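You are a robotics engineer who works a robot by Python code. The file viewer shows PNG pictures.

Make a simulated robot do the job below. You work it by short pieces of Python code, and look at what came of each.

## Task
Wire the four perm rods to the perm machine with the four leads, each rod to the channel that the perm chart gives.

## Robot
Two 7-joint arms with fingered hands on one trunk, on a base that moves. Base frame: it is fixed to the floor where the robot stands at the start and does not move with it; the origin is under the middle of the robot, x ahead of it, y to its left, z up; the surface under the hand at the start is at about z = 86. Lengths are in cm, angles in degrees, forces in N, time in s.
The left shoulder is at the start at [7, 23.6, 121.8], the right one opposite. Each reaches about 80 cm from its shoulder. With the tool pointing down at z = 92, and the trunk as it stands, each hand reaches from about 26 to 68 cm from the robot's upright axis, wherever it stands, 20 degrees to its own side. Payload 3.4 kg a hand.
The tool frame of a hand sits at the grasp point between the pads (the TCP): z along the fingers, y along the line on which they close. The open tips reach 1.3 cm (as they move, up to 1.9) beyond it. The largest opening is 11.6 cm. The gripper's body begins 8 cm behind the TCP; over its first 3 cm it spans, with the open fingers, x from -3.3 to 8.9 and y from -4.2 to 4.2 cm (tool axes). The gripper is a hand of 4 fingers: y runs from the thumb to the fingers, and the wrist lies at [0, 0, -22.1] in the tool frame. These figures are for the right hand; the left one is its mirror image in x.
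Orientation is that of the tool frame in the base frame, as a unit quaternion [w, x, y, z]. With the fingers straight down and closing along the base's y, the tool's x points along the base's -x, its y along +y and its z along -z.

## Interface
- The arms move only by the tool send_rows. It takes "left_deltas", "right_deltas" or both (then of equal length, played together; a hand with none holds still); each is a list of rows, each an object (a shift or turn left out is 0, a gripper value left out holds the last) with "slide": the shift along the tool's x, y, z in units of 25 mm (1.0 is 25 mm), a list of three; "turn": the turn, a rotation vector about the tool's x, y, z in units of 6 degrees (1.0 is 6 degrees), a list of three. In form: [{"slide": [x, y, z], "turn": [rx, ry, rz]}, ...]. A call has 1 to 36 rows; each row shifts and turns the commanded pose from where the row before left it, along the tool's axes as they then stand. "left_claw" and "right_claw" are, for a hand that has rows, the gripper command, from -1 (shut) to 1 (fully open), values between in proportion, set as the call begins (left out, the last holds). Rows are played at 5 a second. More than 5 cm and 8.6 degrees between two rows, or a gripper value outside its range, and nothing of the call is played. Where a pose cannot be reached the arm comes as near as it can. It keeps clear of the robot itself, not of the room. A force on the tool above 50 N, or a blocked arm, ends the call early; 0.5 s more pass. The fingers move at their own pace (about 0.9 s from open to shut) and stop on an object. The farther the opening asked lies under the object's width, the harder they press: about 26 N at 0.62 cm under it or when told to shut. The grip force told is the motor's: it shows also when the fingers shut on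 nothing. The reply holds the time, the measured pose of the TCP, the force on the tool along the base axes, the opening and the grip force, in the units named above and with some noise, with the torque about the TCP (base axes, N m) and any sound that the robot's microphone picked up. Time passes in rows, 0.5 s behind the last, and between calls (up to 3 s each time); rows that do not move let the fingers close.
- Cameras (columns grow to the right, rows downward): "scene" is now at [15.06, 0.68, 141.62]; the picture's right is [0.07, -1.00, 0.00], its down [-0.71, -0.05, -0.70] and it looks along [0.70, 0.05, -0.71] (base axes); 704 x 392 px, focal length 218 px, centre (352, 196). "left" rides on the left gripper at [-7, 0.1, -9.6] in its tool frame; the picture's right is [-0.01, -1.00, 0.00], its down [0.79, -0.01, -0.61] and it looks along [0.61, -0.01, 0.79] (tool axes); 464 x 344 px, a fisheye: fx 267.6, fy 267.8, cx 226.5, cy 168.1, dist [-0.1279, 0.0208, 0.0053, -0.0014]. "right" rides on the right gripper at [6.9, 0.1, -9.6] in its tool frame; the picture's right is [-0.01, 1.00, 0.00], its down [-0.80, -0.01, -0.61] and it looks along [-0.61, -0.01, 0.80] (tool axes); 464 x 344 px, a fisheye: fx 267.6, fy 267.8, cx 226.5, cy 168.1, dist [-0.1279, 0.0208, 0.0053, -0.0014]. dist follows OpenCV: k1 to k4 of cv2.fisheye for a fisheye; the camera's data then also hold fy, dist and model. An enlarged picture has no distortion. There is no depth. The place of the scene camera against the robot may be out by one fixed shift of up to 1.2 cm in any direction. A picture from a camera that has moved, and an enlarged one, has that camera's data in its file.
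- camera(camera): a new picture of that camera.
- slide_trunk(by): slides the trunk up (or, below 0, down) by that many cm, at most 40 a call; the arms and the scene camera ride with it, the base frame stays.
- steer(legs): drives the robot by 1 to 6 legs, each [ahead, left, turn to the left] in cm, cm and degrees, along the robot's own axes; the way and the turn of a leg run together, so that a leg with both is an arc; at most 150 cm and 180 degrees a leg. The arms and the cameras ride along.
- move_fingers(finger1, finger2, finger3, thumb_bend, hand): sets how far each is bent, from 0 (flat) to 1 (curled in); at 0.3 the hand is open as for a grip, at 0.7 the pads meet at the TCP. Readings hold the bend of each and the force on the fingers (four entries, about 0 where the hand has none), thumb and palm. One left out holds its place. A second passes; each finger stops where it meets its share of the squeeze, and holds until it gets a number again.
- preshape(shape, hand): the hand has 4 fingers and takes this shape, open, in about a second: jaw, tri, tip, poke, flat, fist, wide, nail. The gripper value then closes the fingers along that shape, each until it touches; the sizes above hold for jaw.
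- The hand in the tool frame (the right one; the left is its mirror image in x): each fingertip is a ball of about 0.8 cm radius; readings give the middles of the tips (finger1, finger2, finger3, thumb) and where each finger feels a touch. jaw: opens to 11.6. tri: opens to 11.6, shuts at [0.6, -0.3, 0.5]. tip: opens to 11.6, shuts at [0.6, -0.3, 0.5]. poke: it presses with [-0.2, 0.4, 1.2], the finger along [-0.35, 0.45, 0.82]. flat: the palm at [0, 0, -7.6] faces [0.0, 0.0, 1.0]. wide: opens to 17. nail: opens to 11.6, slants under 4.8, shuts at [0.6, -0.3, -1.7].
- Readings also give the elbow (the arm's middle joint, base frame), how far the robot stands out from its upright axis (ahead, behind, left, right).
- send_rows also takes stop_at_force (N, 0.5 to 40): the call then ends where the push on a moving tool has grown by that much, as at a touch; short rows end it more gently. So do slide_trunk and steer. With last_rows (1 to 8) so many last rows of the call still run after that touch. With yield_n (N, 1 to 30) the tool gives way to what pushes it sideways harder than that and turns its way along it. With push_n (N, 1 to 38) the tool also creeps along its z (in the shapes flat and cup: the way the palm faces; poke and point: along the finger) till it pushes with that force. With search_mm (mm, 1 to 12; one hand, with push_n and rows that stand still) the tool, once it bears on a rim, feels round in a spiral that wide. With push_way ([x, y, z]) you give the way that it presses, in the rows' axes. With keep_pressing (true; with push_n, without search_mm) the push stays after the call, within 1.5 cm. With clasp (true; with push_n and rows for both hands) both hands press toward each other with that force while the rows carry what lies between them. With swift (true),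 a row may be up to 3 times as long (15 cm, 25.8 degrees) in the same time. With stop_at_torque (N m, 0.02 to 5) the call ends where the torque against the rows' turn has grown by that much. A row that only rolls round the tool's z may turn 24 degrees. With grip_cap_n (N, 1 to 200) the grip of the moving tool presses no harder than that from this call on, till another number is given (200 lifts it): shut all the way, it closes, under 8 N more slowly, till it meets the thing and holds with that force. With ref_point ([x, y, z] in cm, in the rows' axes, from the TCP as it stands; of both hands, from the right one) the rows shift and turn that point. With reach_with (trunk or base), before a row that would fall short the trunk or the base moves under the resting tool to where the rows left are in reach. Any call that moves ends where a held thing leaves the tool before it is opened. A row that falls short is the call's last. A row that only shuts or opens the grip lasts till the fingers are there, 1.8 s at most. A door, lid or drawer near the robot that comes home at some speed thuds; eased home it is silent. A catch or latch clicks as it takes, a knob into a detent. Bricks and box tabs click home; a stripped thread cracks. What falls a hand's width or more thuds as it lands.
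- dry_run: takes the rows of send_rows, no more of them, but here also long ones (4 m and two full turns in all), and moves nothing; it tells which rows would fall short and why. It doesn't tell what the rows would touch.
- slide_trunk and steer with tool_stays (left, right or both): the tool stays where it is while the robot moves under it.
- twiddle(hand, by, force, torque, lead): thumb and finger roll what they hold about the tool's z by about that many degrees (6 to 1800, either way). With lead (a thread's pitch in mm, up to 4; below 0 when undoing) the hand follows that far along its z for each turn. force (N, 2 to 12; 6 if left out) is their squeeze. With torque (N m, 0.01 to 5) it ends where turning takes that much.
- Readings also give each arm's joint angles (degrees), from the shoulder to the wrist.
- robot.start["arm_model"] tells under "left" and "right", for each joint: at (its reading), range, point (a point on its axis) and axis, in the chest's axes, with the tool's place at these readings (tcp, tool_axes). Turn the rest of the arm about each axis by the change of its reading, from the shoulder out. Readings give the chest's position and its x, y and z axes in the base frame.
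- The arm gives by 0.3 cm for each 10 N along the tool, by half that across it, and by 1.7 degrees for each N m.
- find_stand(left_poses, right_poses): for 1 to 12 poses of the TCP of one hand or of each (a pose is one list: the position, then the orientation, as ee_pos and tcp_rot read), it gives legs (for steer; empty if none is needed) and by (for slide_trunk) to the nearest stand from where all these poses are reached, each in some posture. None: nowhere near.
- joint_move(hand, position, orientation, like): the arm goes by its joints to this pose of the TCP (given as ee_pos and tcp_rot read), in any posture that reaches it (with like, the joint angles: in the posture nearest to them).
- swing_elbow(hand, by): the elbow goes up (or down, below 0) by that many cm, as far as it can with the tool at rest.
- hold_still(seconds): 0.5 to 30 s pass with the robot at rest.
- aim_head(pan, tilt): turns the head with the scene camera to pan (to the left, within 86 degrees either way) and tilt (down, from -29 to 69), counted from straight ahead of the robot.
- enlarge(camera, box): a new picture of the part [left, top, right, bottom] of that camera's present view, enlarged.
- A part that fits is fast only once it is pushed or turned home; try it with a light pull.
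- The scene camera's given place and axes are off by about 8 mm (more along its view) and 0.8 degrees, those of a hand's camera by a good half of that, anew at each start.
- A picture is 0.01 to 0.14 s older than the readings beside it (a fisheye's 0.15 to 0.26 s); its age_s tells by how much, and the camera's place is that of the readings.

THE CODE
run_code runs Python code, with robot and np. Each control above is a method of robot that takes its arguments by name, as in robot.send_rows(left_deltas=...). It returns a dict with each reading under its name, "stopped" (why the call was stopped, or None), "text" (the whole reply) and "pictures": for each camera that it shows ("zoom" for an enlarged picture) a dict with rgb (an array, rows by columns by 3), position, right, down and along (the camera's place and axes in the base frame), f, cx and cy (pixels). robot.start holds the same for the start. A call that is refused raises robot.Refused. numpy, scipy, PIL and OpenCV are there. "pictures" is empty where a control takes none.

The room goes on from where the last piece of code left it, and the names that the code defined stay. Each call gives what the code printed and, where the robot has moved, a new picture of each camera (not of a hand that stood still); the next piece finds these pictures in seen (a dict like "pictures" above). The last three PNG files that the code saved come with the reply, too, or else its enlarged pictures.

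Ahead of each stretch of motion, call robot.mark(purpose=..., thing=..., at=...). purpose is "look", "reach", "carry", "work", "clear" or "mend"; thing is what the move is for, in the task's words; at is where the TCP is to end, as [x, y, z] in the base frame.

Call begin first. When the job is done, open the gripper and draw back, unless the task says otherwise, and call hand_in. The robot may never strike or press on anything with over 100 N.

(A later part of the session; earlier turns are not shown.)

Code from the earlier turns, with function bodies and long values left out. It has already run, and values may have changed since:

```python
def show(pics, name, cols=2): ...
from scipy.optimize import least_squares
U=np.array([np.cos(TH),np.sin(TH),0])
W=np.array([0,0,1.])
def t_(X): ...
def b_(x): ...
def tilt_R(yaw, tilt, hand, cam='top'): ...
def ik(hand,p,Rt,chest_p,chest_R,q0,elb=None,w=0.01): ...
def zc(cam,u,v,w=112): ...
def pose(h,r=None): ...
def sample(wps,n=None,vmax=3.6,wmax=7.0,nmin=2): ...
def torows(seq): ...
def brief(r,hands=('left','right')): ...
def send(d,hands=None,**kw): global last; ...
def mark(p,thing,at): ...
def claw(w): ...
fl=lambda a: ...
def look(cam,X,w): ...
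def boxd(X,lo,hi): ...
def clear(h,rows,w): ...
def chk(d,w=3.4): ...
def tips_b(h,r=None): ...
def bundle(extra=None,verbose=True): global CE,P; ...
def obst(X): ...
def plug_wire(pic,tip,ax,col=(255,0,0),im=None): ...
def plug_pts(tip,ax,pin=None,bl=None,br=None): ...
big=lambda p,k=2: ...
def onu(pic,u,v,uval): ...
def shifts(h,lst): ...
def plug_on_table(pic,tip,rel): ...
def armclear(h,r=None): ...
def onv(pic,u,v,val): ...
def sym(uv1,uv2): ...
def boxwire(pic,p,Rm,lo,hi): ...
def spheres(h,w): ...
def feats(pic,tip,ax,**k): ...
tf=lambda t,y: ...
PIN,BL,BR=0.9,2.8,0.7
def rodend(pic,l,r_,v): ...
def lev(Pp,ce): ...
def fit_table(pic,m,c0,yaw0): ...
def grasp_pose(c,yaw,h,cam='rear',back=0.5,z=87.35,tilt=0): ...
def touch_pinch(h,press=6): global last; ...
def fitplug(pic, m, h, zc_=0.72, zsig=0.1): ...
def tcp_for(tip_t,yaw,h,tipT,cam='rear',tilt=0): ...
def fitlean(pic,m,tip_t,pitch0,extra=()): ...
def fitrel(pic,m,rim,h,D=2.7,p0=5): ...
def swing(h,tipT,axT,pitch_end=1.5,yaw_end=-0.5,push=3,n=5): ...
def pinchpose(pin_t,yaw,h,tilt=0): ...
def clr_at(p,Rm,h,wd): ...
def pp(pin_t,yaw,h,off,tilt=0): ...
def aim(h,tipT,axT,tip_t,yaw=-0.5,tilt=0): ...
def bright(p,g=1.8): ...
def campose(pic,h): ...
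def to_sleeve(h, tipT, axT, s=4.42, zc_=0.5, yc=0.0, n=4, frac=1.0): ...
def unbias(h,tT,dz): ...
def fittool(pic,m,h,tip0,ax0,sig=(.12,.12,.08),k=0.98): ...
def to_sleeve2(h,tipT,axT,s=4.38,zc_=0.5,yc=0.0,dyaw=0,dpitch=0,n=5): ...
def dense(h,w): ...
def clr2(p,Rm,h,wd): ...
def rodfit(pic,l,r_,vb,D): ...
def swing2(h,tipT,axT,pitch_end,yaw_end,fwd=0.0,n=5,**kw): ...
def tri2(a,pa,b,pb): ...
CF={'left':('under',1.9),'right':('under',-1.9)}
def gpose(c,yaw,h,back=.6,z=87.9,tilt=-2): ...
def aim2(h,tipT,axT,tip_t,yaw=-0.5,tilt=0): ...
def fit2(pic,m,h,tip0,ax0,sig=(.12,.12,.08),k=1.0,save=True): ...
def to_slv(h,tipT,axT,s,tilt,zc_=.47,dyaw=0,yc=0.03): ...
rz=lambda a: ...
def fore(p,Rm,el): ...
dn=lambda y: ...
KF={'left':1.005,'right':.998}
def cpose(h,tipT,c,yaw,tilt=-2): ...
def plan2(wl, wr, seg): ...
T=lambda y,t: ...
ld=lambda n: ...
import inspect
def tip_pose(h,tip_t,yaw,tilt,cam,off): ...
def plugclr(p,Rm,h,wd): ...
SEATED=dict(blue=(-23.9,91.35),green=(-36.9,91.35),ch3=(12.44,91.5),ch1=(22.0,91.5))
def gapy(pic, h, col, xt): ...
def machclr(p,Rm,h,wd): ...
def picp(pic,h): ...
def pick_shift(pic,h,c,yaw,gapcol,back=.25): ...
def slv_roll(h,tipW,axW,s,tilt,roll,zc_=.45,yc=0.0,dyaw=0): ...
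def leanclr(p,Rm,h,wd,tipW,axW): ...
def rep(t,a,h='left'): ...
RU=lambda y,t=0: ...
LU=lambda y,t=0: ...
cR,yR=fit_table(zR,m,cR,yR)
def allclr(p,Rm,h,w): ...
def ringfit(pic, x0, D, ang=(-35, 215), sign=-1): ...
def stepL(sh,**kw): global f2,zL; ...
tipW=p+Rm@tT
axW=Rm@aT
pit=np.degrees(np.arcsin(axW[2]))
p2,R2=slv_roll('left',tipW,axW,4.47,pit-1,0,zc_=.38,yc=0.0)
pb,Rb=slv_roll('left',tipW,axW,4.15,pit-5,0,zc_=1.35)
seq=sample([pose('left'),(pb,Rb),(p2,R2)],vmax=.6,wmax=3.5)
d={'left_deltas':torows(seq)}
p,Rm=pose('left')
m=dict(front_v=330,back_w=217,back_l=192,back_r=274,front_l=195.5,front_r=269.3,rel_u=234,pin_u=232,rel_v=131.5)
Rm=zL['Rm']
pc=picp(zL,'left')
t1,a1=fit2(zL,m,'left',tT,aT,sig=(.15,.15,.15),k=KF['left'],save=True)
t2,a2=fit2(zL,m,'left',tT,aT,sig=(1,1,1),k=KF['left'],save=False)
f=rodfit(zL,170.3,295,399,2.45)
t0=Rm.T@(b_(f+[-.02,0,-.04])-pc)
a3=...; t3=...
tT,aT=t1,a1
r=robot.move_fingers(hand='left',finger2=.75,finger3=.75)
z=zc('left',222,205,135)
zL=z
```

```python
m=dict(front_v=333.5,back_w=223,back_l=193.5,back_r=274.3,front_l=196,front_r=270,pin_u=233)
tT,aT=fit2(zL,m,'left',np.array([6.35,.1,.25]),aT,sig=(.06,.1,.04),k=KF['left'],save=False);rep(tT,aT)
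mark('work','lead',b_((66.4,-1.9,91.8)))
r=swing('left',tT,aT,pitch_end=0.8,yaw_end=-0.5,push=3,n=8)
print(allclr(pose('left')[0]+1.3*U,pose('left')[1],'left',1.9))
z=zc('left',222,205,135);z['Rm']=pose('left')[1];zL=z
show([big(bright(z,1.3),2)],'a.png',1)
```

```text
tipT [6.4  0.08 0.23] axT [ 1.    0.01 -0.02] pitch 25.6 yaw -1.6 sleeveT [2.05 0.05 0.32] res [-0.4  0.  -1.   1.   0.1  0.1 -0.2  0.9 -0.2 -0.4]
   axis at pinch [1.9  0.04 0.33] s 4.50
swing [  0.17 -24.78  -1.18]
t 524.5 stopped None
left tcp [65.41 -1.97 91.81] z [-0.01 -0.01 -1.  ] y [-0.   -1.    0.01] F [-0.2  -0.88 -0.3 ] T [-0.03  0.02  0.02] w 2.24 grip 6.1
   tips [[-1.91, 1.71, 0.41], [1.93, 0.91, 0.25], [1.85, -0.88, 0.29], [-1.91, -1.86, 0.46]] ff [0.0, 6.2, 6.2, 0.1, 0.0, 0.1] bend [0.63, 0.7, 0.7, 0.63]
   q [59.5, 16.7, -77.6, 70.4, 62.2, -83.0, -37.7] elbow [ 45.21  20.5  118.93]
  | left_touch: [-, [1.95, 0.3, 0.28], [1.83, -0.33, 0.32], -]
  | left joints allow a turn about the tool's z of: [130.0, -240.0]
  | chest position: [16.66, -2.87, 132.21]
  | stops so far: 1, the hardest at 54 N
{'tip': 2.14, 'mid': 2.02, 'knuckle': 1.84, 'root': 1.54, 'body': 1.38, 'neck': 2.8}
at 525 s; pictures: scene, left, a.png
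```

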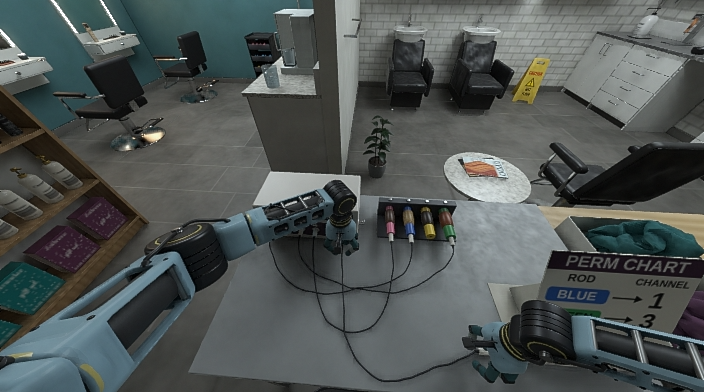

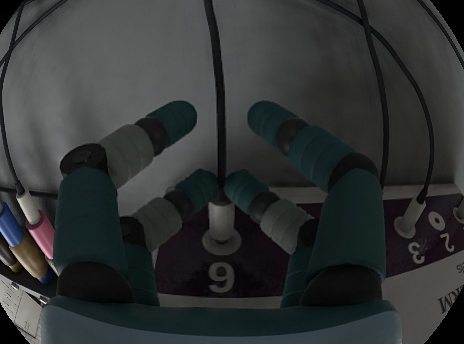

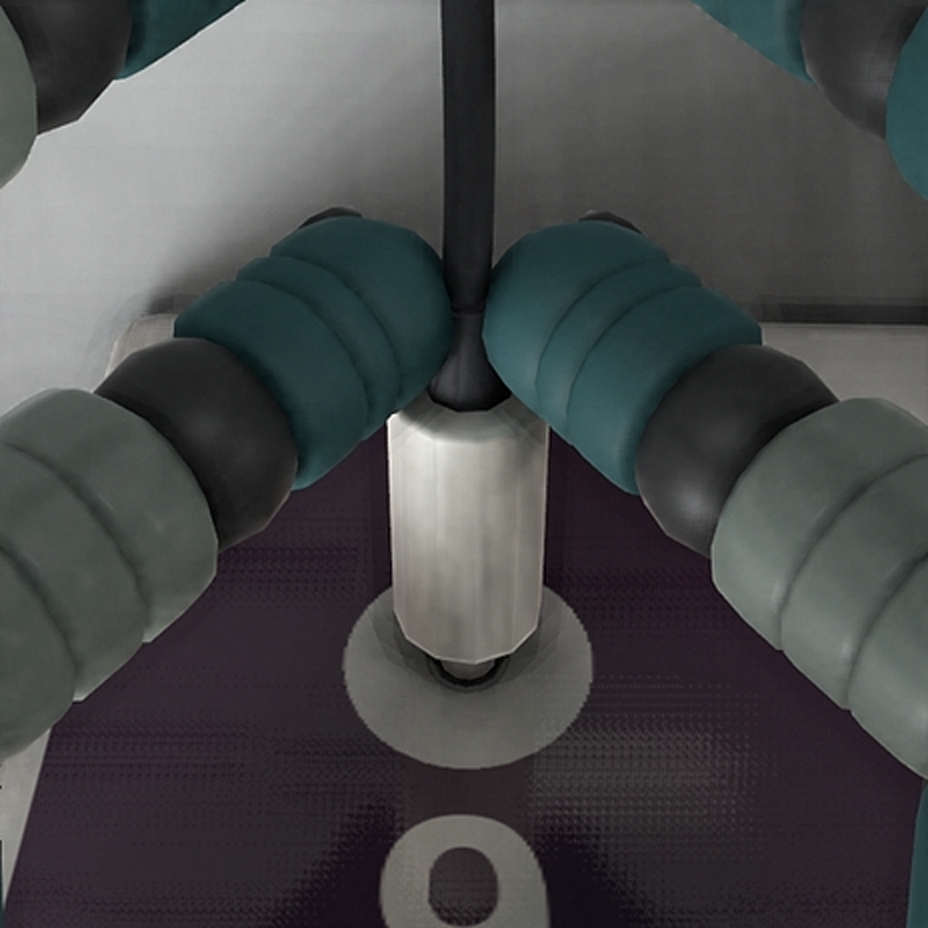

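```python
r=send({'left_deltas':shifts('left',[(0.15,-0.001,0.002)]*16)},stop_at_force=19)
z=zc('left',222,205,135);z['Rm']=pose('left')[1];zL=z
show([big(bright(z,1.3),2)],'a.png',1)
```

```text
t 528.0 stopped stopped in row 15 (left hand): the force on the tool changed by as much as was asked; the commanded pose now lies on the row's line, as far along as the tool got
left tcp [66.58 -1.91 91.86] z [-0.02 -0.   -1.  ] y [-0.01 -1.    0.  ] F [-8.92  0.25  0.  ] T [-0.01  0.01  0.01] w 2.24 grip 10.1
   tips [[-1.91, 1.71, 0.41], [1.87, 0.8, 0.32], [1.85, -0.88, 0.29], [-1.91, -1.86, 0.46]] ff [0.0, 9.9, 10.5, 0.0, 0.1, 0.0] bend [0.63, 0.7, 0.7, 0.63]
   q [60.4, 14.1, -77.0, 64.8, 62.8, -82.9, -40.9] elbow [ 45.73  19.12 119.32]
  | left_touch: [-, [2.07, 0.4, 0.3], [2.0, -0.53, 0.26], -]
  | left joints allow a turn about the tool's z of: [130.0, -240.0]
  | chest position: [16.41, -2.97, 132.15]
  | heard: snap
  | stops so far: 1, the hardest at 54 N
  | stopped in row 15 (left hand): the force on the tool changed by as much as was asked; the commanded pose now lies on the row's line, as far along as the tool got
at 528 s; pictures: scene, left, a.png
```

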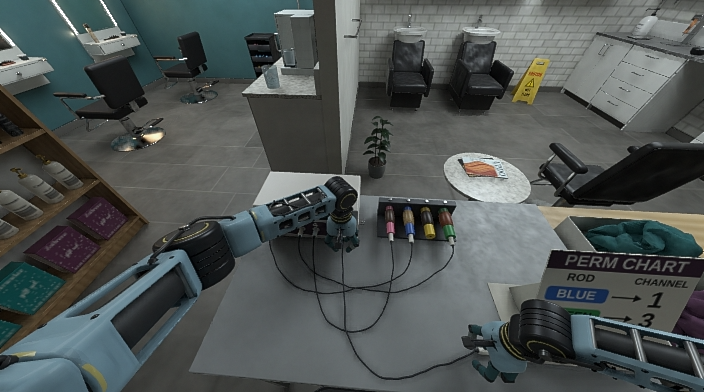

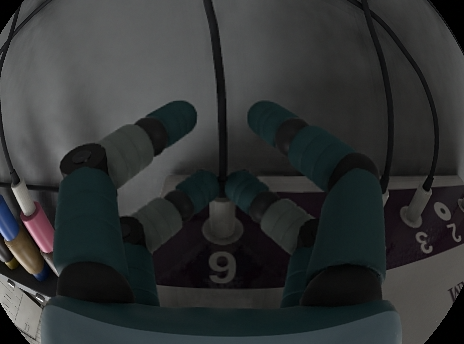

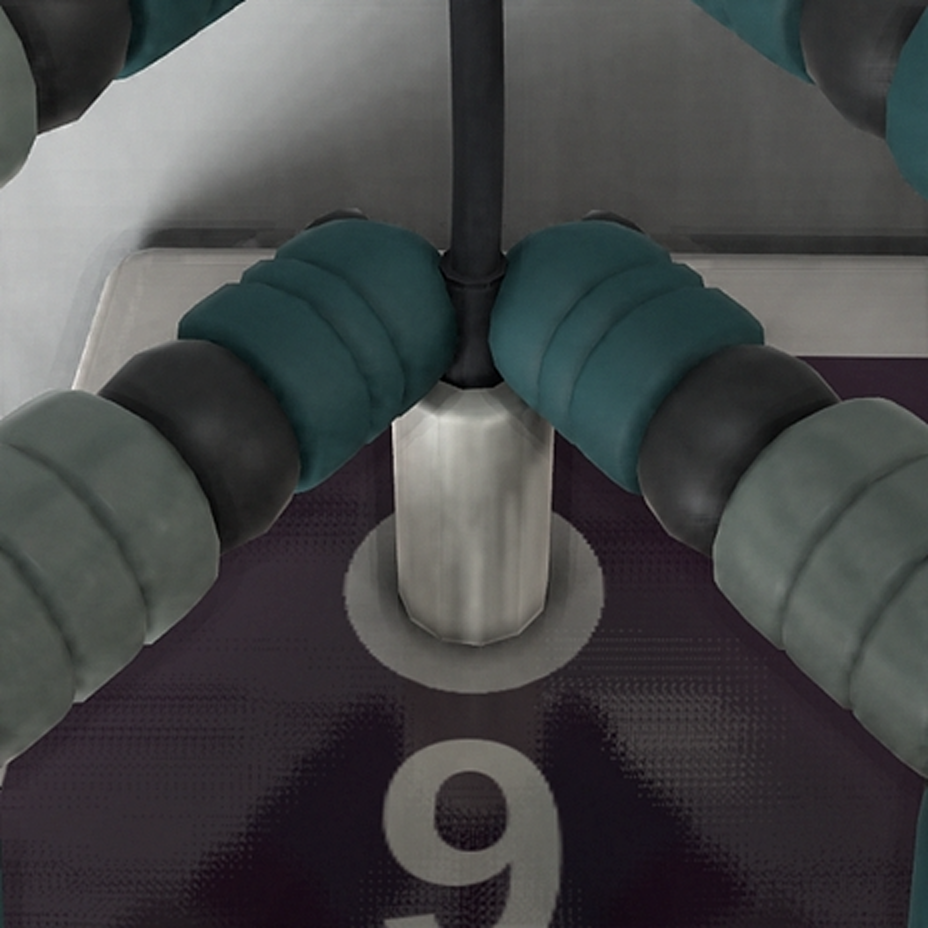

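```python
SEATED['ch6']=(-1.92,91.5)
zR=zc('right',222,170,170);zR['Rm']=pose('right')[1]
show([big(bright(zR,1.2),2)],'a.png',1)
```

```text
at 528 s; pictures: a.png
```

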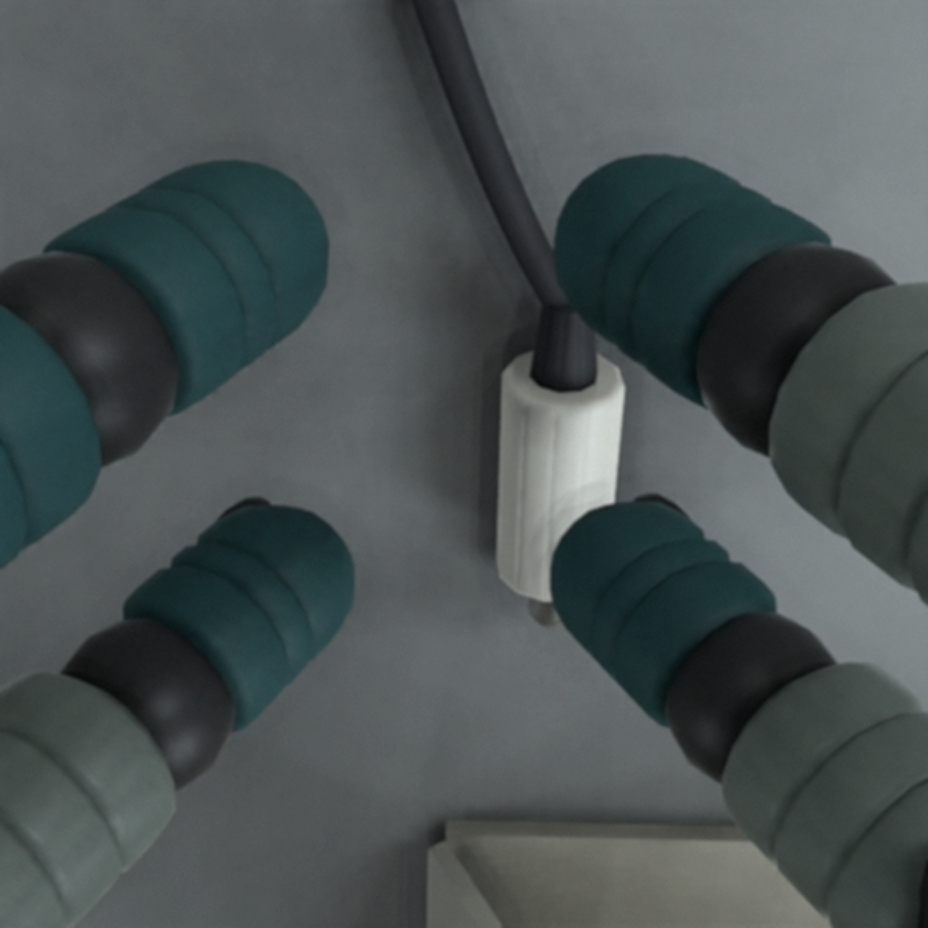

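```python
m=dict(front_v=301,back_w=204,back_l=251,back_r=312.5,front_l=248.5,rel_u=283,pin_u=272,pin_v=313.5)
cR,yR=fit_table(zR,m,cR+[1.1,0,0],yR);sx,sy=pick_shift(zR,'right',cR,yR,226,back=.35)
p,Rm=pose('right');R2=tilt_R(yR,-1.3,'right','under')
pin=p+Rm@np.array([-1.9+sx,sy,.5]);p2=pin-R2@np.array([-1.9,0,.5]);p2[2]=87.85;print(t_(p2))
pl_,Rl=pose('left')
wl=[(pl_+b_((-.6,0,.05)),Rl),(pl_+b_((-1.6,0,2.8)),Rl),(b_((59,3,98.5)),LU(5,3)),(b_((52,13,101)),LU(15,5))]
q_=p2.copy();q_[2]=p[2]-.15
wr=[(p+(q_-p)*.35,Rm),(q_,R2),(p2+.8*W,R2),(p2,R2)]
d,S=plan2(wl,wr,[2.5,3,3.5,4]);print(len(d['left_deltas']),[min(plugclr(*s,'left',2.0).values()) for s in S['left']]);chk(d,2.0)
mark('reach','lead',p2-.4*W)
r=send(d,left_claw=claw(2.3),right_claw=claw(1.75))
z=zc('right',222,200,135);z['Rm']=pose('right')[1];zR=z
show([big(bright(z,1.1),2)],'a.png',1)
```

```text
centre [ 41.56 -39.42] yaw -89.5 [ 0.7  0.9 -0.7 -0.1 -1.4  0.7  1.4 -1.9]
pinch point in tool [-2.26  1.21  3.  ] gap y 0.03 -> shift x -0.36 y 1.18
[ 41.58 -37.14  87.85]
15 [0.3, 0.3, 0.3, 0.3, 0.28, 0.49, 1.32, 2.33, 3.64, 5.81, 8.26, 9.79, 11.27, 12.86, 14.13, 14.48]
left 15 rows; clearance {'machine': (1.5, 'body', 0), 'rods': (8.5, 'knuckle', 0), 'table': (4.5, 'tip', 0)}
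right 15 rows; clearance {'chart': (6.2, 'root', 9), 'table': (0.5, 'tip', 13)}
every row is in reach
t 531.8 stopped None
left tcp [ 52.03  12.92 100.86] z [ 0.1   0.02 -0.99] y [ 0.26 -0.96  0.01] F [ 0.03 -0.22  0.2 ] T [-0.01 -0.02  0.03] w 2.29 grip 0.2
   tips [[-1.88, 1.79, 0.36], [1.83, 1.94, 0.46], [1.9, -2.0, 0.56], [-1.91, -1.94, 0.49]] ff [0.0, 0.1, 0.0, 0.1, 0.0, 0.0] bend [0.62, 0.62, 0.62, 0.62]
   q [52.4, 63.3, -69.1, 130.0, 63.7, -88.4, -11.0] elbow [ 33.76  38.91 123.9 ]
right tcp [ 41.74 -37.14  87.84] z [-0.    0.02 -1.  ] y [ 1.    0.01 -0.  ] F [ 0.32  0.63 -0.1 ] T [-0.01 -0.02 -0.01] w 1.81 grip 0.0
   tips [[1.96, 1.66, 0.37], [-1.88, 1.76, 0.44], [-1.91, -1.76, 0.39], [1.82, -1.69, 0.49]] ff [0.0, 0.0, 0.1, 0.1, 0.0, 0.0] bend [0.64, 0.64, 0.64, 0.64]
   q [74.5, 78.7, -123.9, 128.4, -127.3, 54.8, -118.3] elbow [ 28.28 -58.55 128.38]
  | left joints allow a turn about the tool's z of: [160.0, -200.0]
  | right joints allow a turn about the tool's z of: [290.0, -60.0]
  | chest position: [16.6, -2.84, 132.01]
  | stops so far: 1, the hardest at 54 N
at 532 s; pictures: scene, right, left, a.png
```

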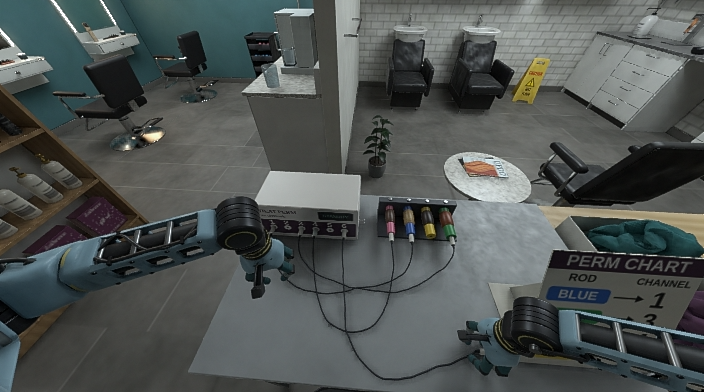

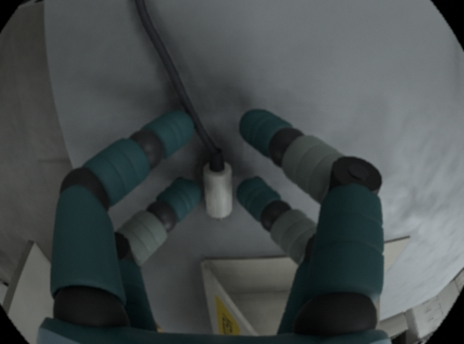

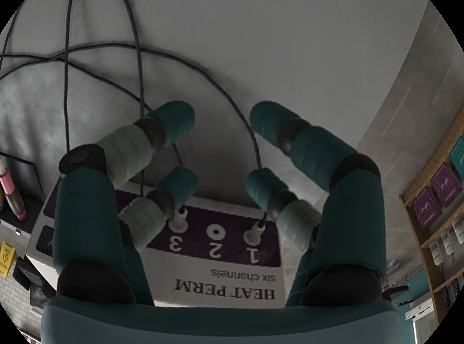

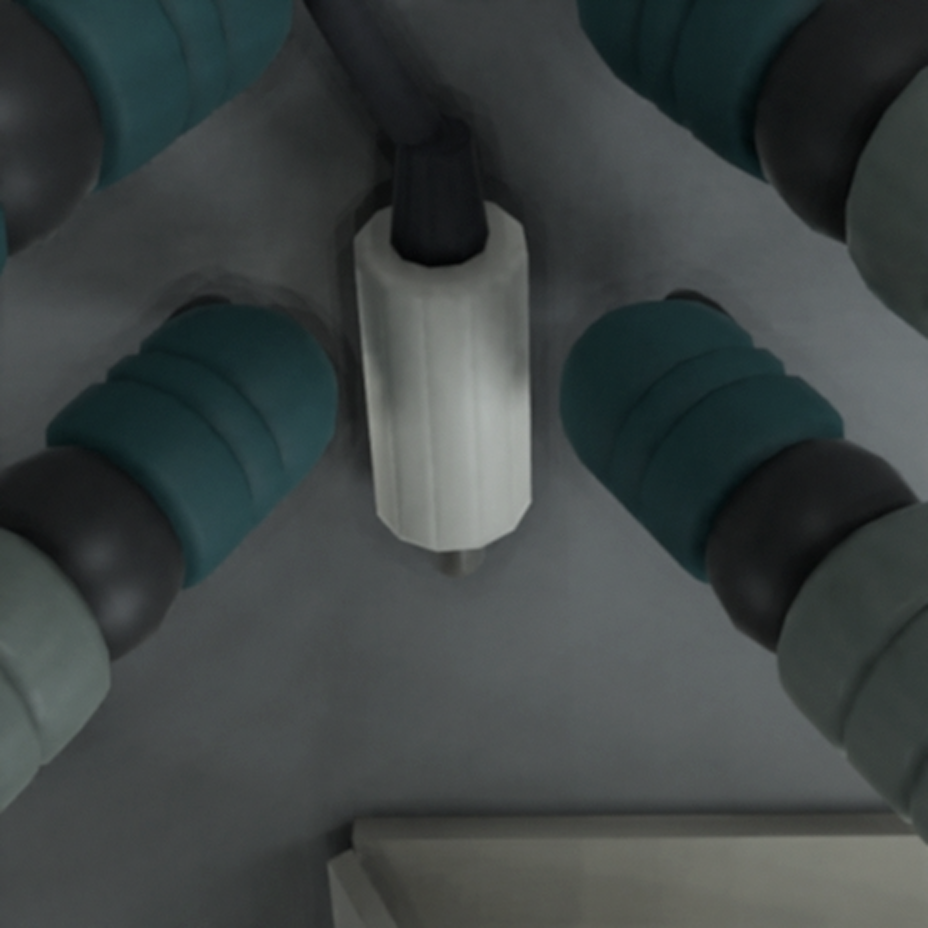

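```python
rows=[{'slide':[0.2/2.5,0,0]},{}]+shifts('right',[(0,0,-.11)]*8)
r=send({'right_deltas':rows},right_claw=claw(1.62),stop_at_force=3.5)
r=send({'right_deltas':[{},{},{}]},push_n=5.5)
z=zc('right',222,200,135);z['Rm']=pose('right')[1];zR=z
show([big(bright(z,1.1),2)],'a.png',1)
```

```text
t 533.9 stopped stopped in row 8 (right hand): the force on the tool changed by as much as was asked; the commanded pose now lies on the row's line, as far along as the tool got
right tcp [ 41.7  -36.94  87.43] z [-0.    0.02 -1.  ] y [ 1.    0.01 -0.  ] F [0.45 0.37 2.6 ] T [-0.03  0.02 -0.01] w 1.65 grip 0.1
   tips [[1.82, 1.61, 0.41], [-1.88, 1.76, 0.44], [-1.92, -1.51, 0.52], [1.77, -1.61, 0.49]] ff [0.0, 0.0, 1.9, 0.0, 0.0, 0.0] bend [0.64, 0.64, 0.65, 0.65]
   q [73.8, 77.7, -123.9, 127.9, -127.9, 54.4, -117.3] elbow [ 28.78 -57.9  128.35]
  | right_touch: [-, -, [-2.4, -1.74, 1.45], -]
  | right joints allow a turn about the tool's z of: [290.0, -60.0]
  | chest position: [16.56, -2.81, 132.01]
  | stops so far: 1, the hardest at 54 N
  | stopped in row 8 (right hand): the force on the tool changed by as much as was asked; the commanded pose now lies on the row's line, as far along as the tool got
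t 534.7 stopped None
right tcp [ 41.68 -36.92  87.42] z [-0.    0.02 -1.  ] y [ 1.    0.01 -0.  ] F [-0.03 -1.9   3.2 ] T [-0.07  0.04  0.03] w 1.61 grip 0.0
   tips [[1.82, 1.61, 0.41], [-1.88, 1.76, 0.44], [-1.92, -1.51, 0.52], [1.77, -1.61, 0.49]] ff [0.1, 0.0, 2.6, 0.0, 0.0, 0.0] bend [0.64, 0.64, 0.65, 0.65]
   q [73.8, 77.5, -123.8, 127.9, -128.0, 54.7, -117.0] elbow [ 29.08 -58.04 128.03]
  | left_mean force: [0.0, -0.07, -0.42]
  | right_mean force: [-0.04, -0.49, 3.37]
  | right_touch: [-, -, [-2.3, -1.75, 1.36], -]
  | right joints allow a turn about the tool's z of: [290.0, -60.0]
  | chest position: [16.55, -2.84, 132.01]
  | stops so far: 1, the hardest at 54 N
at 535 s; pictures: scene, right, a.png
```

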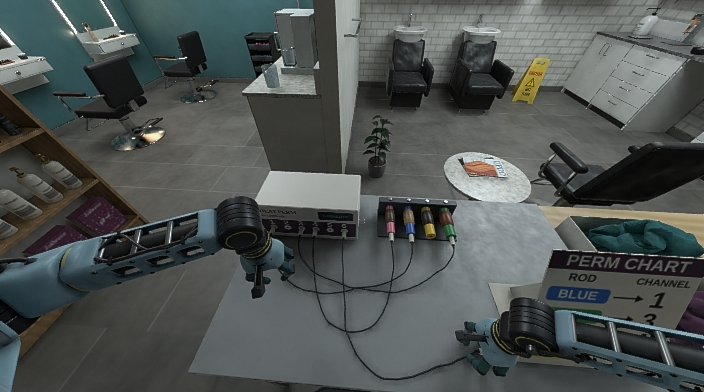

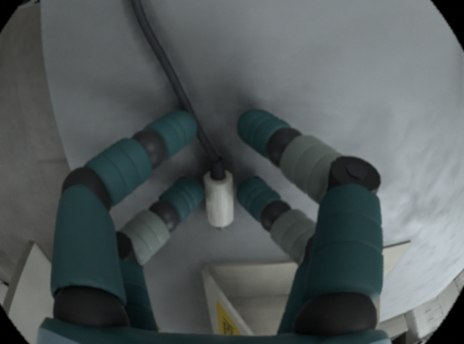

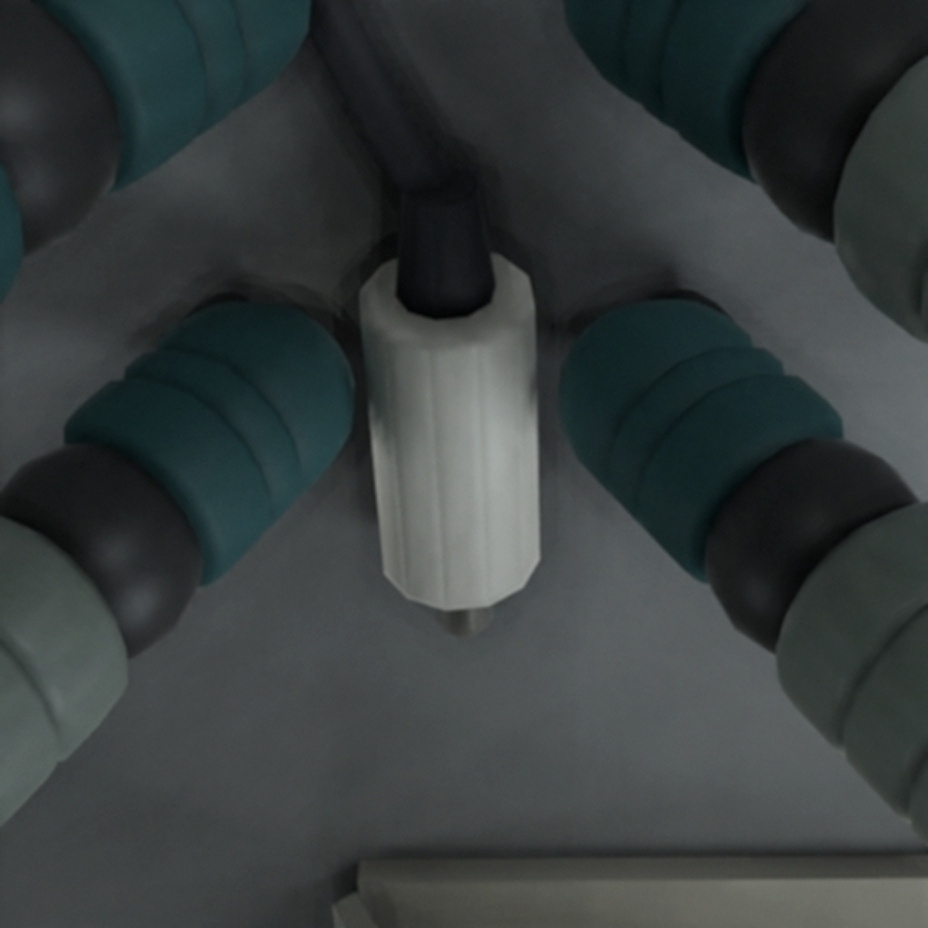

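```python
r=robot.move_fingers(hand='right',finger2=.725,finger3=.725);last=r;brief(r,['right'])
z=zc('right',222,200,135);z['Rm']=pose('right')[1];zR=z
show([big(bright(z,1.1),2)],'a.png',1)
```

```text
t 535.7 stopped None
right tcp [ 41.61 -37.    87.52] z [-0.    0.02 -1.  ] y [1.   0.01 0.  ] F [-1.52 -0.42  8.2 ] T [-0.2   0.08 -0.02] w 1.85 grip 6.8
   tips [[1.82, 1.61, 0.41], [-1.93, 1.23, 0.47], [-1.91, -1.39, 0.5], [2.0, -1.68, 0.51]] ff [0.0, 4.9, 9.3, 0.0, 0.0, 0.1] bend [0.64, 0.67, 0.66, 0.64]
   q [73.8, 77.5, -123.8, 127.9, -128.0, 54.8, -117.0] elbow [ 29.08 -58.04 128.03]
  | left_mean force: [-0.17, 0.14, -0.13]
  | right_mean force: [-0.61, -0.75, 5.79]
  | right_touch: [-, [-2.01, 0.97, 0.87], [-2.11, -1.18, 1.21], -]
  | chest position: [16.48, -2.94, 132.08]
  | stops so far: 1, the hardest at 54 N
at 536 s; pictures: scene, a.png
```

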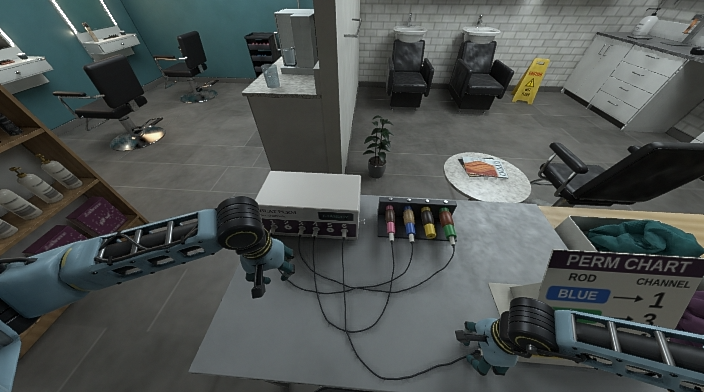

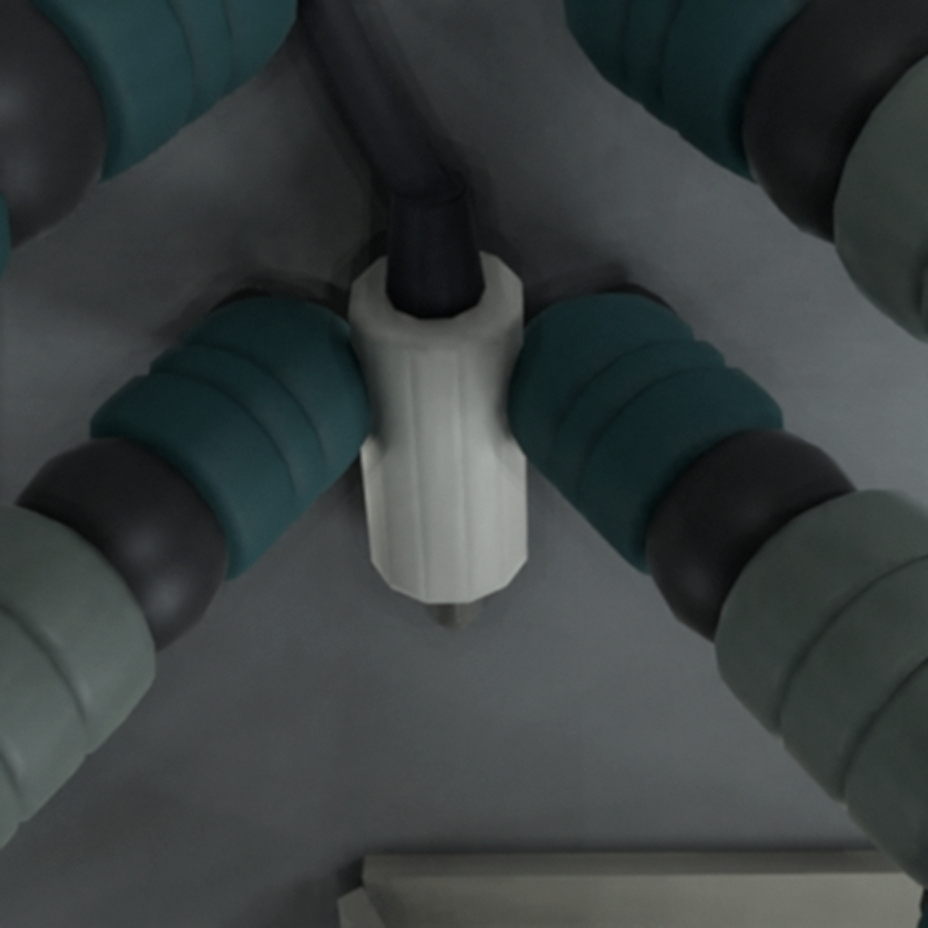

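```python
r=send({'right_deltas':shifts('right',[(0,0,.2)])})
r=robot.move_fingers(hand='right',finger2=.74,finger3=.74);last=r;brief(r,['right'])
mark('carry','lead',b_((65.6,-30.45,92.2)))
if min(r['right_finger forces'][1:3])>3:
    r=send({'right_deltas':shifts('right',[(0,0,.15),(0,0,.25),(0,.1,.4),(0,.1,.4)])})
z=zc('right',222,200,135);z['Rm']=pose('right')[1];zR=z
show([big(bright(z,1.1),2)],'a.png',1)
```

```text
t 536.2 stopped None
right tcp [ 41.69 -36.95  87.44] z [-0.    0.02 -1.  ] y [ 1.  0. -0.] F [-0.37  0.45  3.2 ] T [-0.05  0.05 -0.04] w 1.85 grip 3.3
   tips [[1.82, 1.61, 0.41], [-1.93, 1.23, 0.47], [-1.87, -1.42, 0.61], [2.0, -1.68, 0.51]] ff [0.0, 2.5, 4.8, 0.0, 0.0, 0.1] bend [0.64, 0.67, 0.66, 0.64]
   q [73.9, 77.6, -123.7, 128.0, -127.7, 54.9, -117.2] elbow [ 28.53 -57.7  128.  ]
  | right_touch: [-, [-1.87, 0.6, 0.61], [-2.13, -1.13, 0.96], -]
  | right joints allow a turn about the tool's z of: [290.0, -60.0]
  | chest position: [16.52, -2.83, 131.93]
  | stops so far: 1, the hardest at 54 N
t 537.1 stopped None
right tcp [ 41.72 -36.95  87.4 ] z [-0.    0.02 -1.  ] y [ 1.    0.01 -0.  ] F [-0.41  0.35  1.1 ] T [ 0.01  0.01 -0.02] w 1.86 grip 7.9
   tips [[1.82, 1.61, 0.41], [-1.86, 1.06, 0.48], [-1.97, -1.26, 0.52], [2.0, -1.68, 0.51]] ff [0.0, 7.7, 8.5, 0.0, 0.1, 0.0] bend [0.64, 0.68, 0.66, 0.64]
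   q [73.8, 77.7, -123.7, 128.0, -127.9, 54.6, -117.3] elbow [ 28.53 -57.7  128.  ]
  | left_mean force: [-0.15, 0.0, -0.05]
  | right_mean force: [-0.16, 0.04, 1.96]
  | right_touch: [-, [-1.88, 0.52, 0.52], [-1.88, -0.96, 0.69], -]
  | chest position: [16.54, -2.83, 131.94]
  | stops so far: 1, the hardest at 54 N
t 538.4 stopped None
right tcp [ 41.6  -36.56  88.63] z [ 0.    0.02 -1.  ] y [1.   0.01 0.  ] F [-0.45 -0.37 -0.2 ] T [-0.01 -0.03  0.01] w 1.86 grip 7.6
   tips [[1.82, 1.61, 0.41], [-1.86, 1.06, 0.48], [-1.97, -1.26, 0.52], [2.0, -1.68, 0.51]] ff [0.1, 7.4, 7.3, 0.1, 0.0, 0.1] bend [0.64, 0.68, 0.66, 0.64]
   q [74.8, 79.2, -122.9, 130.2, -127.0, 56.4, -117.7] elbow [ 28.02 -57.95 128.32]
  | right_touch: [-, [-1.94, 0.66, 0.58], [-1.89, -0.76, 0.61], -]
  | right joints allow a turn about the tool's z of: [290.0, -60.0]
  | chest position: [16.56, -2.84, 131.94]
  | stops so far: 1, the hardest at 54 N
at 538 s; pictures: scene, right, a.png
```

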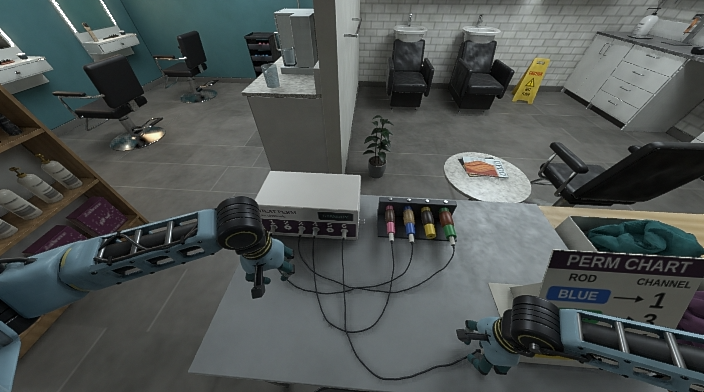

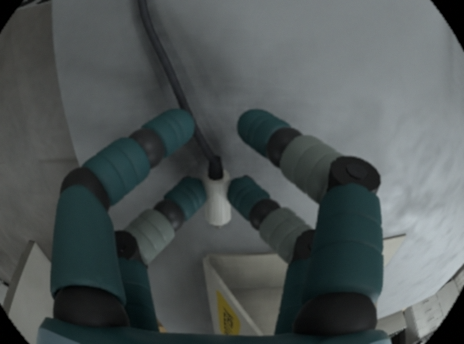

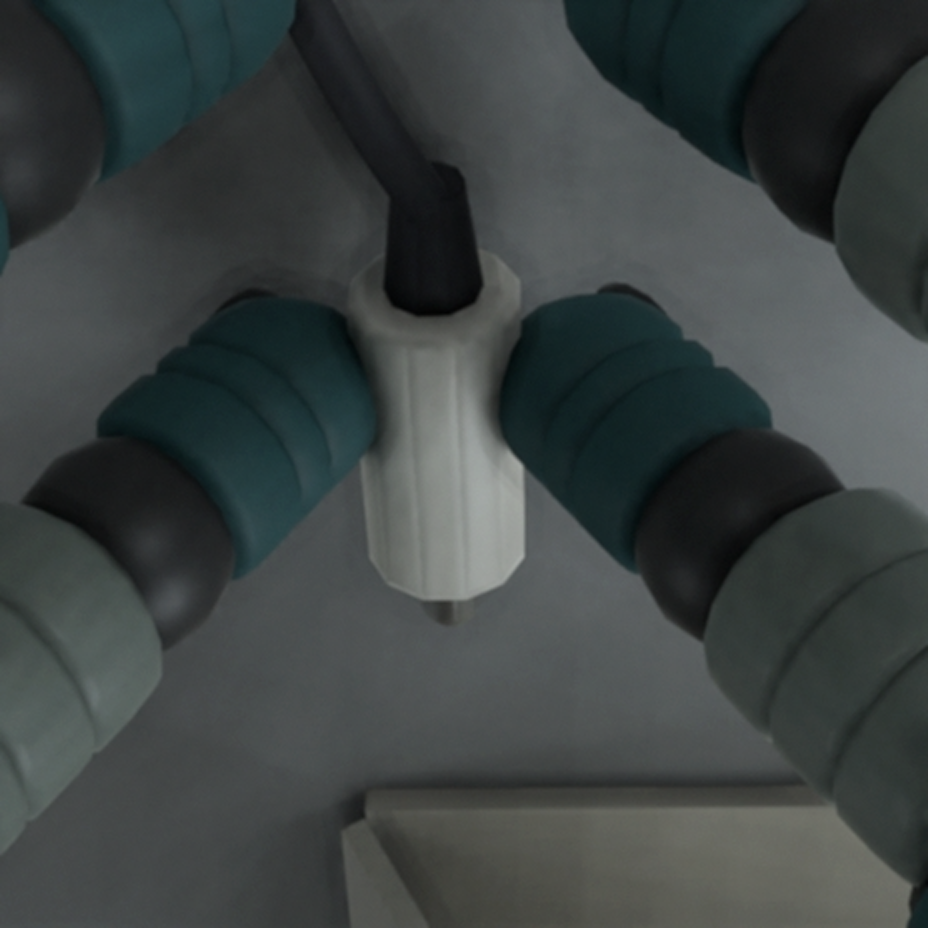

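```python
m=dict(front_v=301,back_w=173,back_l=173.5,back_r=261,front_l=184,front_r=263,rel_u=213.5,pin_u=224.5)
tT,aT=fit2(zR,m,'right',np.array([-4.8,0,.8]),np.array([-1.,0,0]),sig=(.3,.15,.1),k=KF['right'],save=False);rep(tT,aT,'right')
HY=np.array([71.58,-30.42,91.35])
g=aim2('right',tT,aT,HY+[-1.2,0,0],-0.5,1.5)
wr=[(b_((41.9,-35.2,92.5)),RU(-95,-1)),(b_((43,-33,96.8)),RU(-135)),(b_((46,-31,98.5)),RU(-200)),(b_((50.5,-30.5,98.5)),RU(-265)),(b_((56,-30.5,97.3)),RU(-328)),(b_((61,-30.5,94.8)),tilt_R(-3,1,'right','under')),(g[0]+b_((-1.4,0,.5)),g[1]),g]
seq=sample([pose('right')]+wr,vmax=1.5,wmax=13);d={'right_deltas':torows(seq)};print(len(seq),t_(g[0]),max(np.linalg.norm(r['turn'])*6 for r in d['right_deltas']));chk(d,1.9)
print([min(plugclr(*s,'right',1.9).values()) for s in seq[-8:]],clr2(g[0]+1.3*U,g[1],'right',1.9))
cp=np.array(last['chest position']);cRm=np.array(last['chest axes']).T;q=np.array(last['right_joint angles'])
for s in seq[::4]+[seq[-1]]:
    q,e,pts=ik('right',s[0],s[1],cp,cRm,q);wr_=s[0]-s[1][:,2]*22.1;X=np.array([t_(wr_+(pts[3]-wr_)*k) for k in np.linspace(0,1,20)])
    print(q.round(0),round(e,2),t_(pts[3]).round(0),'chart %.1f'%obst(X)['chart'].min())
```

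```text
tipT [-4.88 -0.04  0.8 ] axT [-1.    0.   -0.04] pitch 1.2 yaw -89.4 sleeveT [-0.54 -0.06  0.99] res [ 0.  -0.  -0.6 -0.   0.2 -0.4  0.5  0.4 -0.3 -0.3  0. ]
   axis at pinch [-1.9  -0.05  0.93] s 2.99
36 [ 65.48 -30.32  92.02] 11.095520941654716
right 35 rows; clearance {'rods': (3.3, 'mid', 34), 'chart': (6.9, 'root', 0), 'table': (1.6, 'tip', 0)}
every row is in reach
[7.62, 6.51, 5.52, 4.6, 3.61, 2.77, 2.2, 2.07] {'pink': 6.63, 'blue': 2.6, 'yellow': 1.96, 'green': 2.54}
[  75.   78. -123.  130. -127.   57. -118.] 0.0 [ 28. -58. 128.] chart 14.8
[  78.   80. -120.  136. -123.   63. -112.] 0.0 [ 28. -58. 129.] chart 16.9
[  82.   78. -113.  140. -116.   72.  -70.] 0.0 [ 29. -58. 130.] chart 19.3
[  82.   73. -109.  138. -112.   75.  -24.] 0.0 [ 31. -57. 130.] chart 19.3
[  80.   69. -105.  133. -109.   75.   19.] 0.0 [ 33. -56. 129.] chart 18.2
[  79.   65. -101.  126. -106.   76.   60.] 0.0 [ 35. -55. 129.] chart 16.7
[  77.   60.  -98.  117. -105.   76.  100.] 0.0 [ 37. -54. 128.] chart 14.8
[  74.   54.  -95.  105. -105.   75.  131.] 0.0 [ 39. -52. 127.] chart 12.7
[  71.   46.  -95.   91. -105.   72.  139.] 0.0 [ 41. -50. 125.] chart 10.8
[  71.   42.  -94.   83. -104.   70.  135.] 0.0 [ 42. -48. 124.] chart 10.3
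at 538 s; pictures: scene
```

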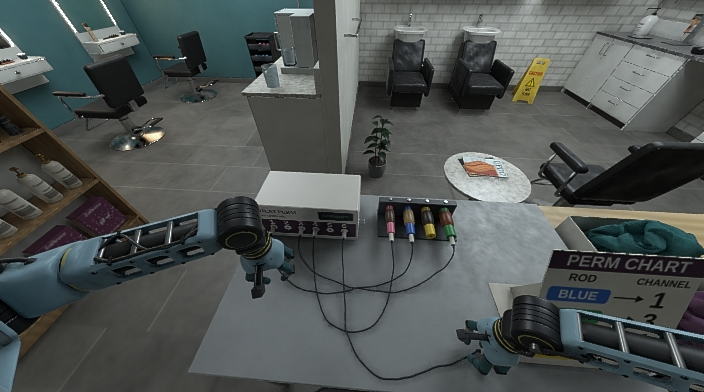

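```python
mark('carry','lead',g[0])
r=send(d,swift=True);armclear('right')
z=zc('right',222,215,135);z['Rm']=pose('right')[1];zR=z
show([big(bright(z,1.1),2)],'a.png',1)
```

```text
t 545.7 stopped None
right tcp [ 65.65 -30.33  91.94] z [ 0.02 -0.   -1.  ] y [ 0.01  1.   -0.  ] F [-0.03 -0.09  0.  ] T [ 0.    0.03 -0.04] w 1.86 grip 7.2
   tips [[1.82, 1.61, 0.41], [-1.86, 1.06, 0.48], [-1.97, -1.26, 0.52], [2.0, -1.68, 0.51]] ff [0.1, 7.3, 7.2, 0.1, 0.0, 0.0] bend [0.64, 0.68, 0.66, 0.64]
   q [70.7, 42.2, -94.3, 83.4, -103.9, 70.4, 134.7] elbow [ 42.52 -48.08 124.72]
  | right_touch: [-, [-1.91, 0.61, 0.6], [-1.89, -0.76, 0.63], -]
  | right joints allow a turn about the tool's z of: [40.0, -300.0]
  | chest position: [16.72, -2.85, 132.1]
  | stops so far: 1, the hardest at 54 N
forearm axis to chart 10.3
at 546 s; pictures: scene, right, a.png
```

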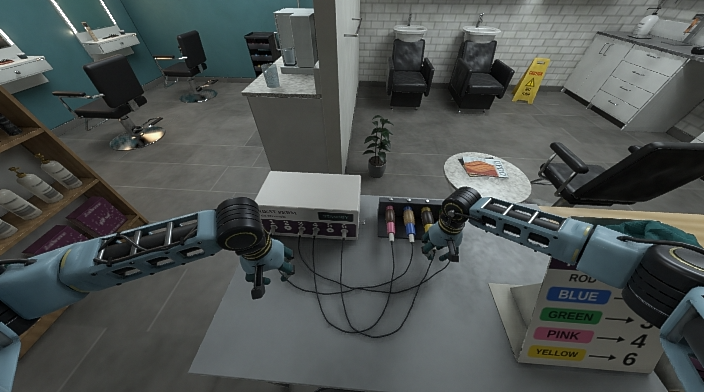

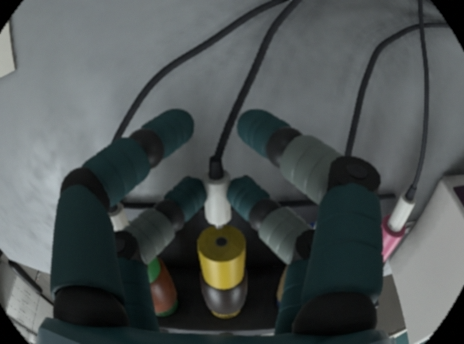

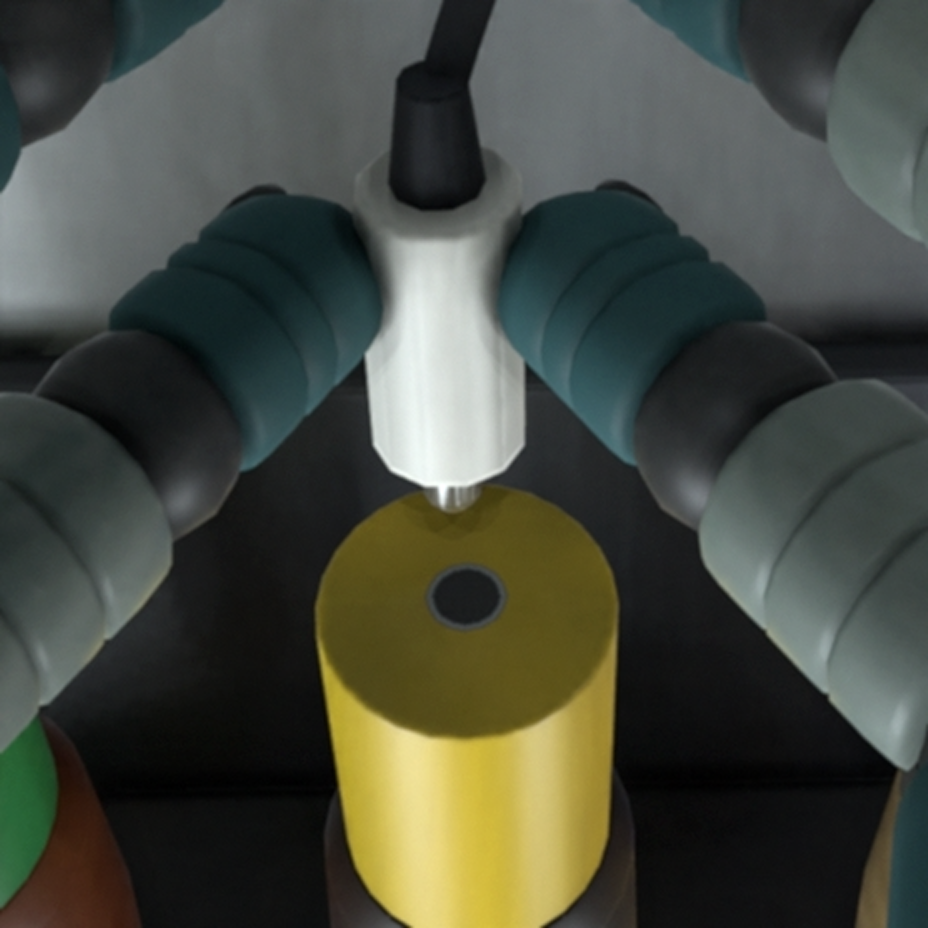

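```python
m=dict(front_v=244,back_w=120,back_l=177,back_r=262,front_l=186.5,front_r=263,rel_u=216,pin_u=226.5)
t1,a1=fit2(zR,m,'right',tT,aT,sig=(.15,.12,.08),k=KF['right'],save=False);rep(t1,a1,'right')
pc=picp(zR,'right');tip=t_(pc+zR['Rm']@t1);print(t_(pc),'tip',tip)
f=rodfit(zR,157.5,309.5,369.5,3.0);print(onu(zR,233.7,298.7,f[0]),'err',f-tip)
tT,aT=t1,a1
```

```text
tipT [-4.88 -0.02  0.84] axT [-1.    0.   -0.04] pitch 3.6 yaw -0.6 sleeveT [-0.53 -0.03  1.01] res [ 0.2 -0.1 -0.8  0.1  0.2  0.2  0.5 -0.2  0.   0.2  0.5]
   axis at pinch [-1.9  -0.03  0.96] s 2.98
[ 65.51 -30.39  91.86] tip [ 70.4  -30.47  91.13]
face [ 71.69 -30.39  91.36]
[ 71.69 -30.38  91.33] err [1.29 0.08 0.22]
at 546 s; pictures: none, as the robot has not moved
```

```python
KY=1.022
t1,a1=fit2(zR,m,'right',np.array([-4.72,0,.66]),aT,sig=(.2,.12,.1),k=KY,save=False);rep(t1,a1,'right')
tip=t_(pc+zR['Rm']@t1);print('tip',tip,'err',f-tip)
```

```text
tipT [-4.89 -0.01  0.88] axT [-1.    0.   -0.02] pitch 2.6 yaw -0.6 sleeveT [-0.54 -0.02  0.97] res [ 0.6 -0.4 -1.8  1.1 -0.5  0.9  0.4 -0.2 -0.8 -0.1  2.2]
   axis at pinch [-1.9  -0.02  0.94] s 2.99
tip [ 70.41 -30.46  91.1 ] err [1.28 0.07 0.26]
at 546 s; pictures: none, as the robot has not moved
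```

```python
def fit3(pic,m,h,tip0,ax0,zp,sz=.03,kr=None):
    global BR
    Rm=pic['Rm'];pc=picp(pic,h);B0=BR
    def mk(x): return x[:3],np.array([np.cos(x[3])*np.cos(x[4]),np.cos(x[3])*np.sin(x[4]),-np.sin(x[3])])
    def f(x):
        global BR
        tp,ax=mk(x);BR=x[5]
        try: F=feats(pic,pc+Rm@tp,Rm@ax,**({'BR':x[5]} if 'BR' in inspect.signature(plug_pts).parameters else {}))
        finally: BR=B0
        z=(tp+ax*(CF[h][1]-tp[0])/ax[0])[2]
        return np.array([F[q]-m[q] for q in m]+[(z-zp)/sz,(x[5]-(kr or .69))/(.003 if kr else .03)])
    o=least_squares(f,[*tip0,np.arcsin(-ax0[2]),np.arctan2(ax0[1],ax0[0]),.69]);tp,ax=mk(o.x);A=t_(Rm@ax)
    print('tipT',tp,'pitch %.1f yaw %.1f r %.3f'%(np.degrees(np.arcsin(A[2])),np.degrees(np.arctan2(A[1],A[0])),o.x[5]),o.fun.round(1));rep(tp,ax,h)
    return tp,ax
t1,a1=fit3(zR,dict(m,pin_v=256.5),'right',tT,aT,.78)
t1,a1=fit3(zR,m,'right',tT,aT,.78)
tip=t_(pc+zR['Rm']@t1);print('tip',tip,'err',f-tip)
```

```text
tipT [-4.73 -0.02  0.67] pitch 3.7 yaw -0.6 r 0.683 [ 1.7 -0.5 -0.4 -0.3  0.7 -0.2  0.5 -0.2 -1.2  0.1 -0.2]
   axis at pinch [-1.9  -0.02  0.78] s 2.84
tipT [-4.71 -0.02  0.72] pitch 2.7 yaw -0.6 r 0.686 [ 0.  -0.  -0.6 -0.   0.5 -0.1  0.4 -0.2  0.  -0.1]
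   axis at pinch [-1.9  -0.02  0.78] s 2.82
tip [ 70.24 -30.46  91.25] err [1.46 0.07 0.1 ]
at 546 s; pictures: none, as the robot has not moved
```

```python
tT,aT=t1,a1
r=send({'right_deltas':shifts('right',[(0.25,0.05,0.06),(0.4,0.04,0.06),(0.25,0,0)])})
z=zc('right',222,215,135);z['Rm']=pose('right')[1];zR=z
show([big(bright(z,1.1),2)],'a.png',1)
```

```text
t 546.6 stopped None
right tcp [ 66.51 -30.29  92.11] z [ 0.02 -0.   -1.  ] y [ 0.01  1.   -0.  ] F [0.89 0.11 0.4 ] T [-0.   -0.01 -0.04] w 1.86 grip 7.0
   tips [[1.82, 1.61, 0.41], [-1.86, 1.06, 0.48], [-1.97, -1.26, 0.52], [2.0, -1.68, 0.51]] ff [0.0, 7.3, 7.2, 0.0, 0.0, 0.1] bend [0.64, 0.68, 0.66, 0.64]
   q [70.8, 40.8, -93.9, 80.8, -103.4, 70.6, 133.5] elbow [ 42.89 -47.73 124.38]
  | right_touch: [-, [-1.89, 0.6, 0.62], [-1.87, -0.7, 0.59], -]
  | right joints allow a turn about the tool's z of: [40.0, -300.0]
  | chest position: [16.72, -2.85, 132.1]
  | stops so far: 1, the hardest at 54 N
at 547 s; pictures: scene, right, a.png
```

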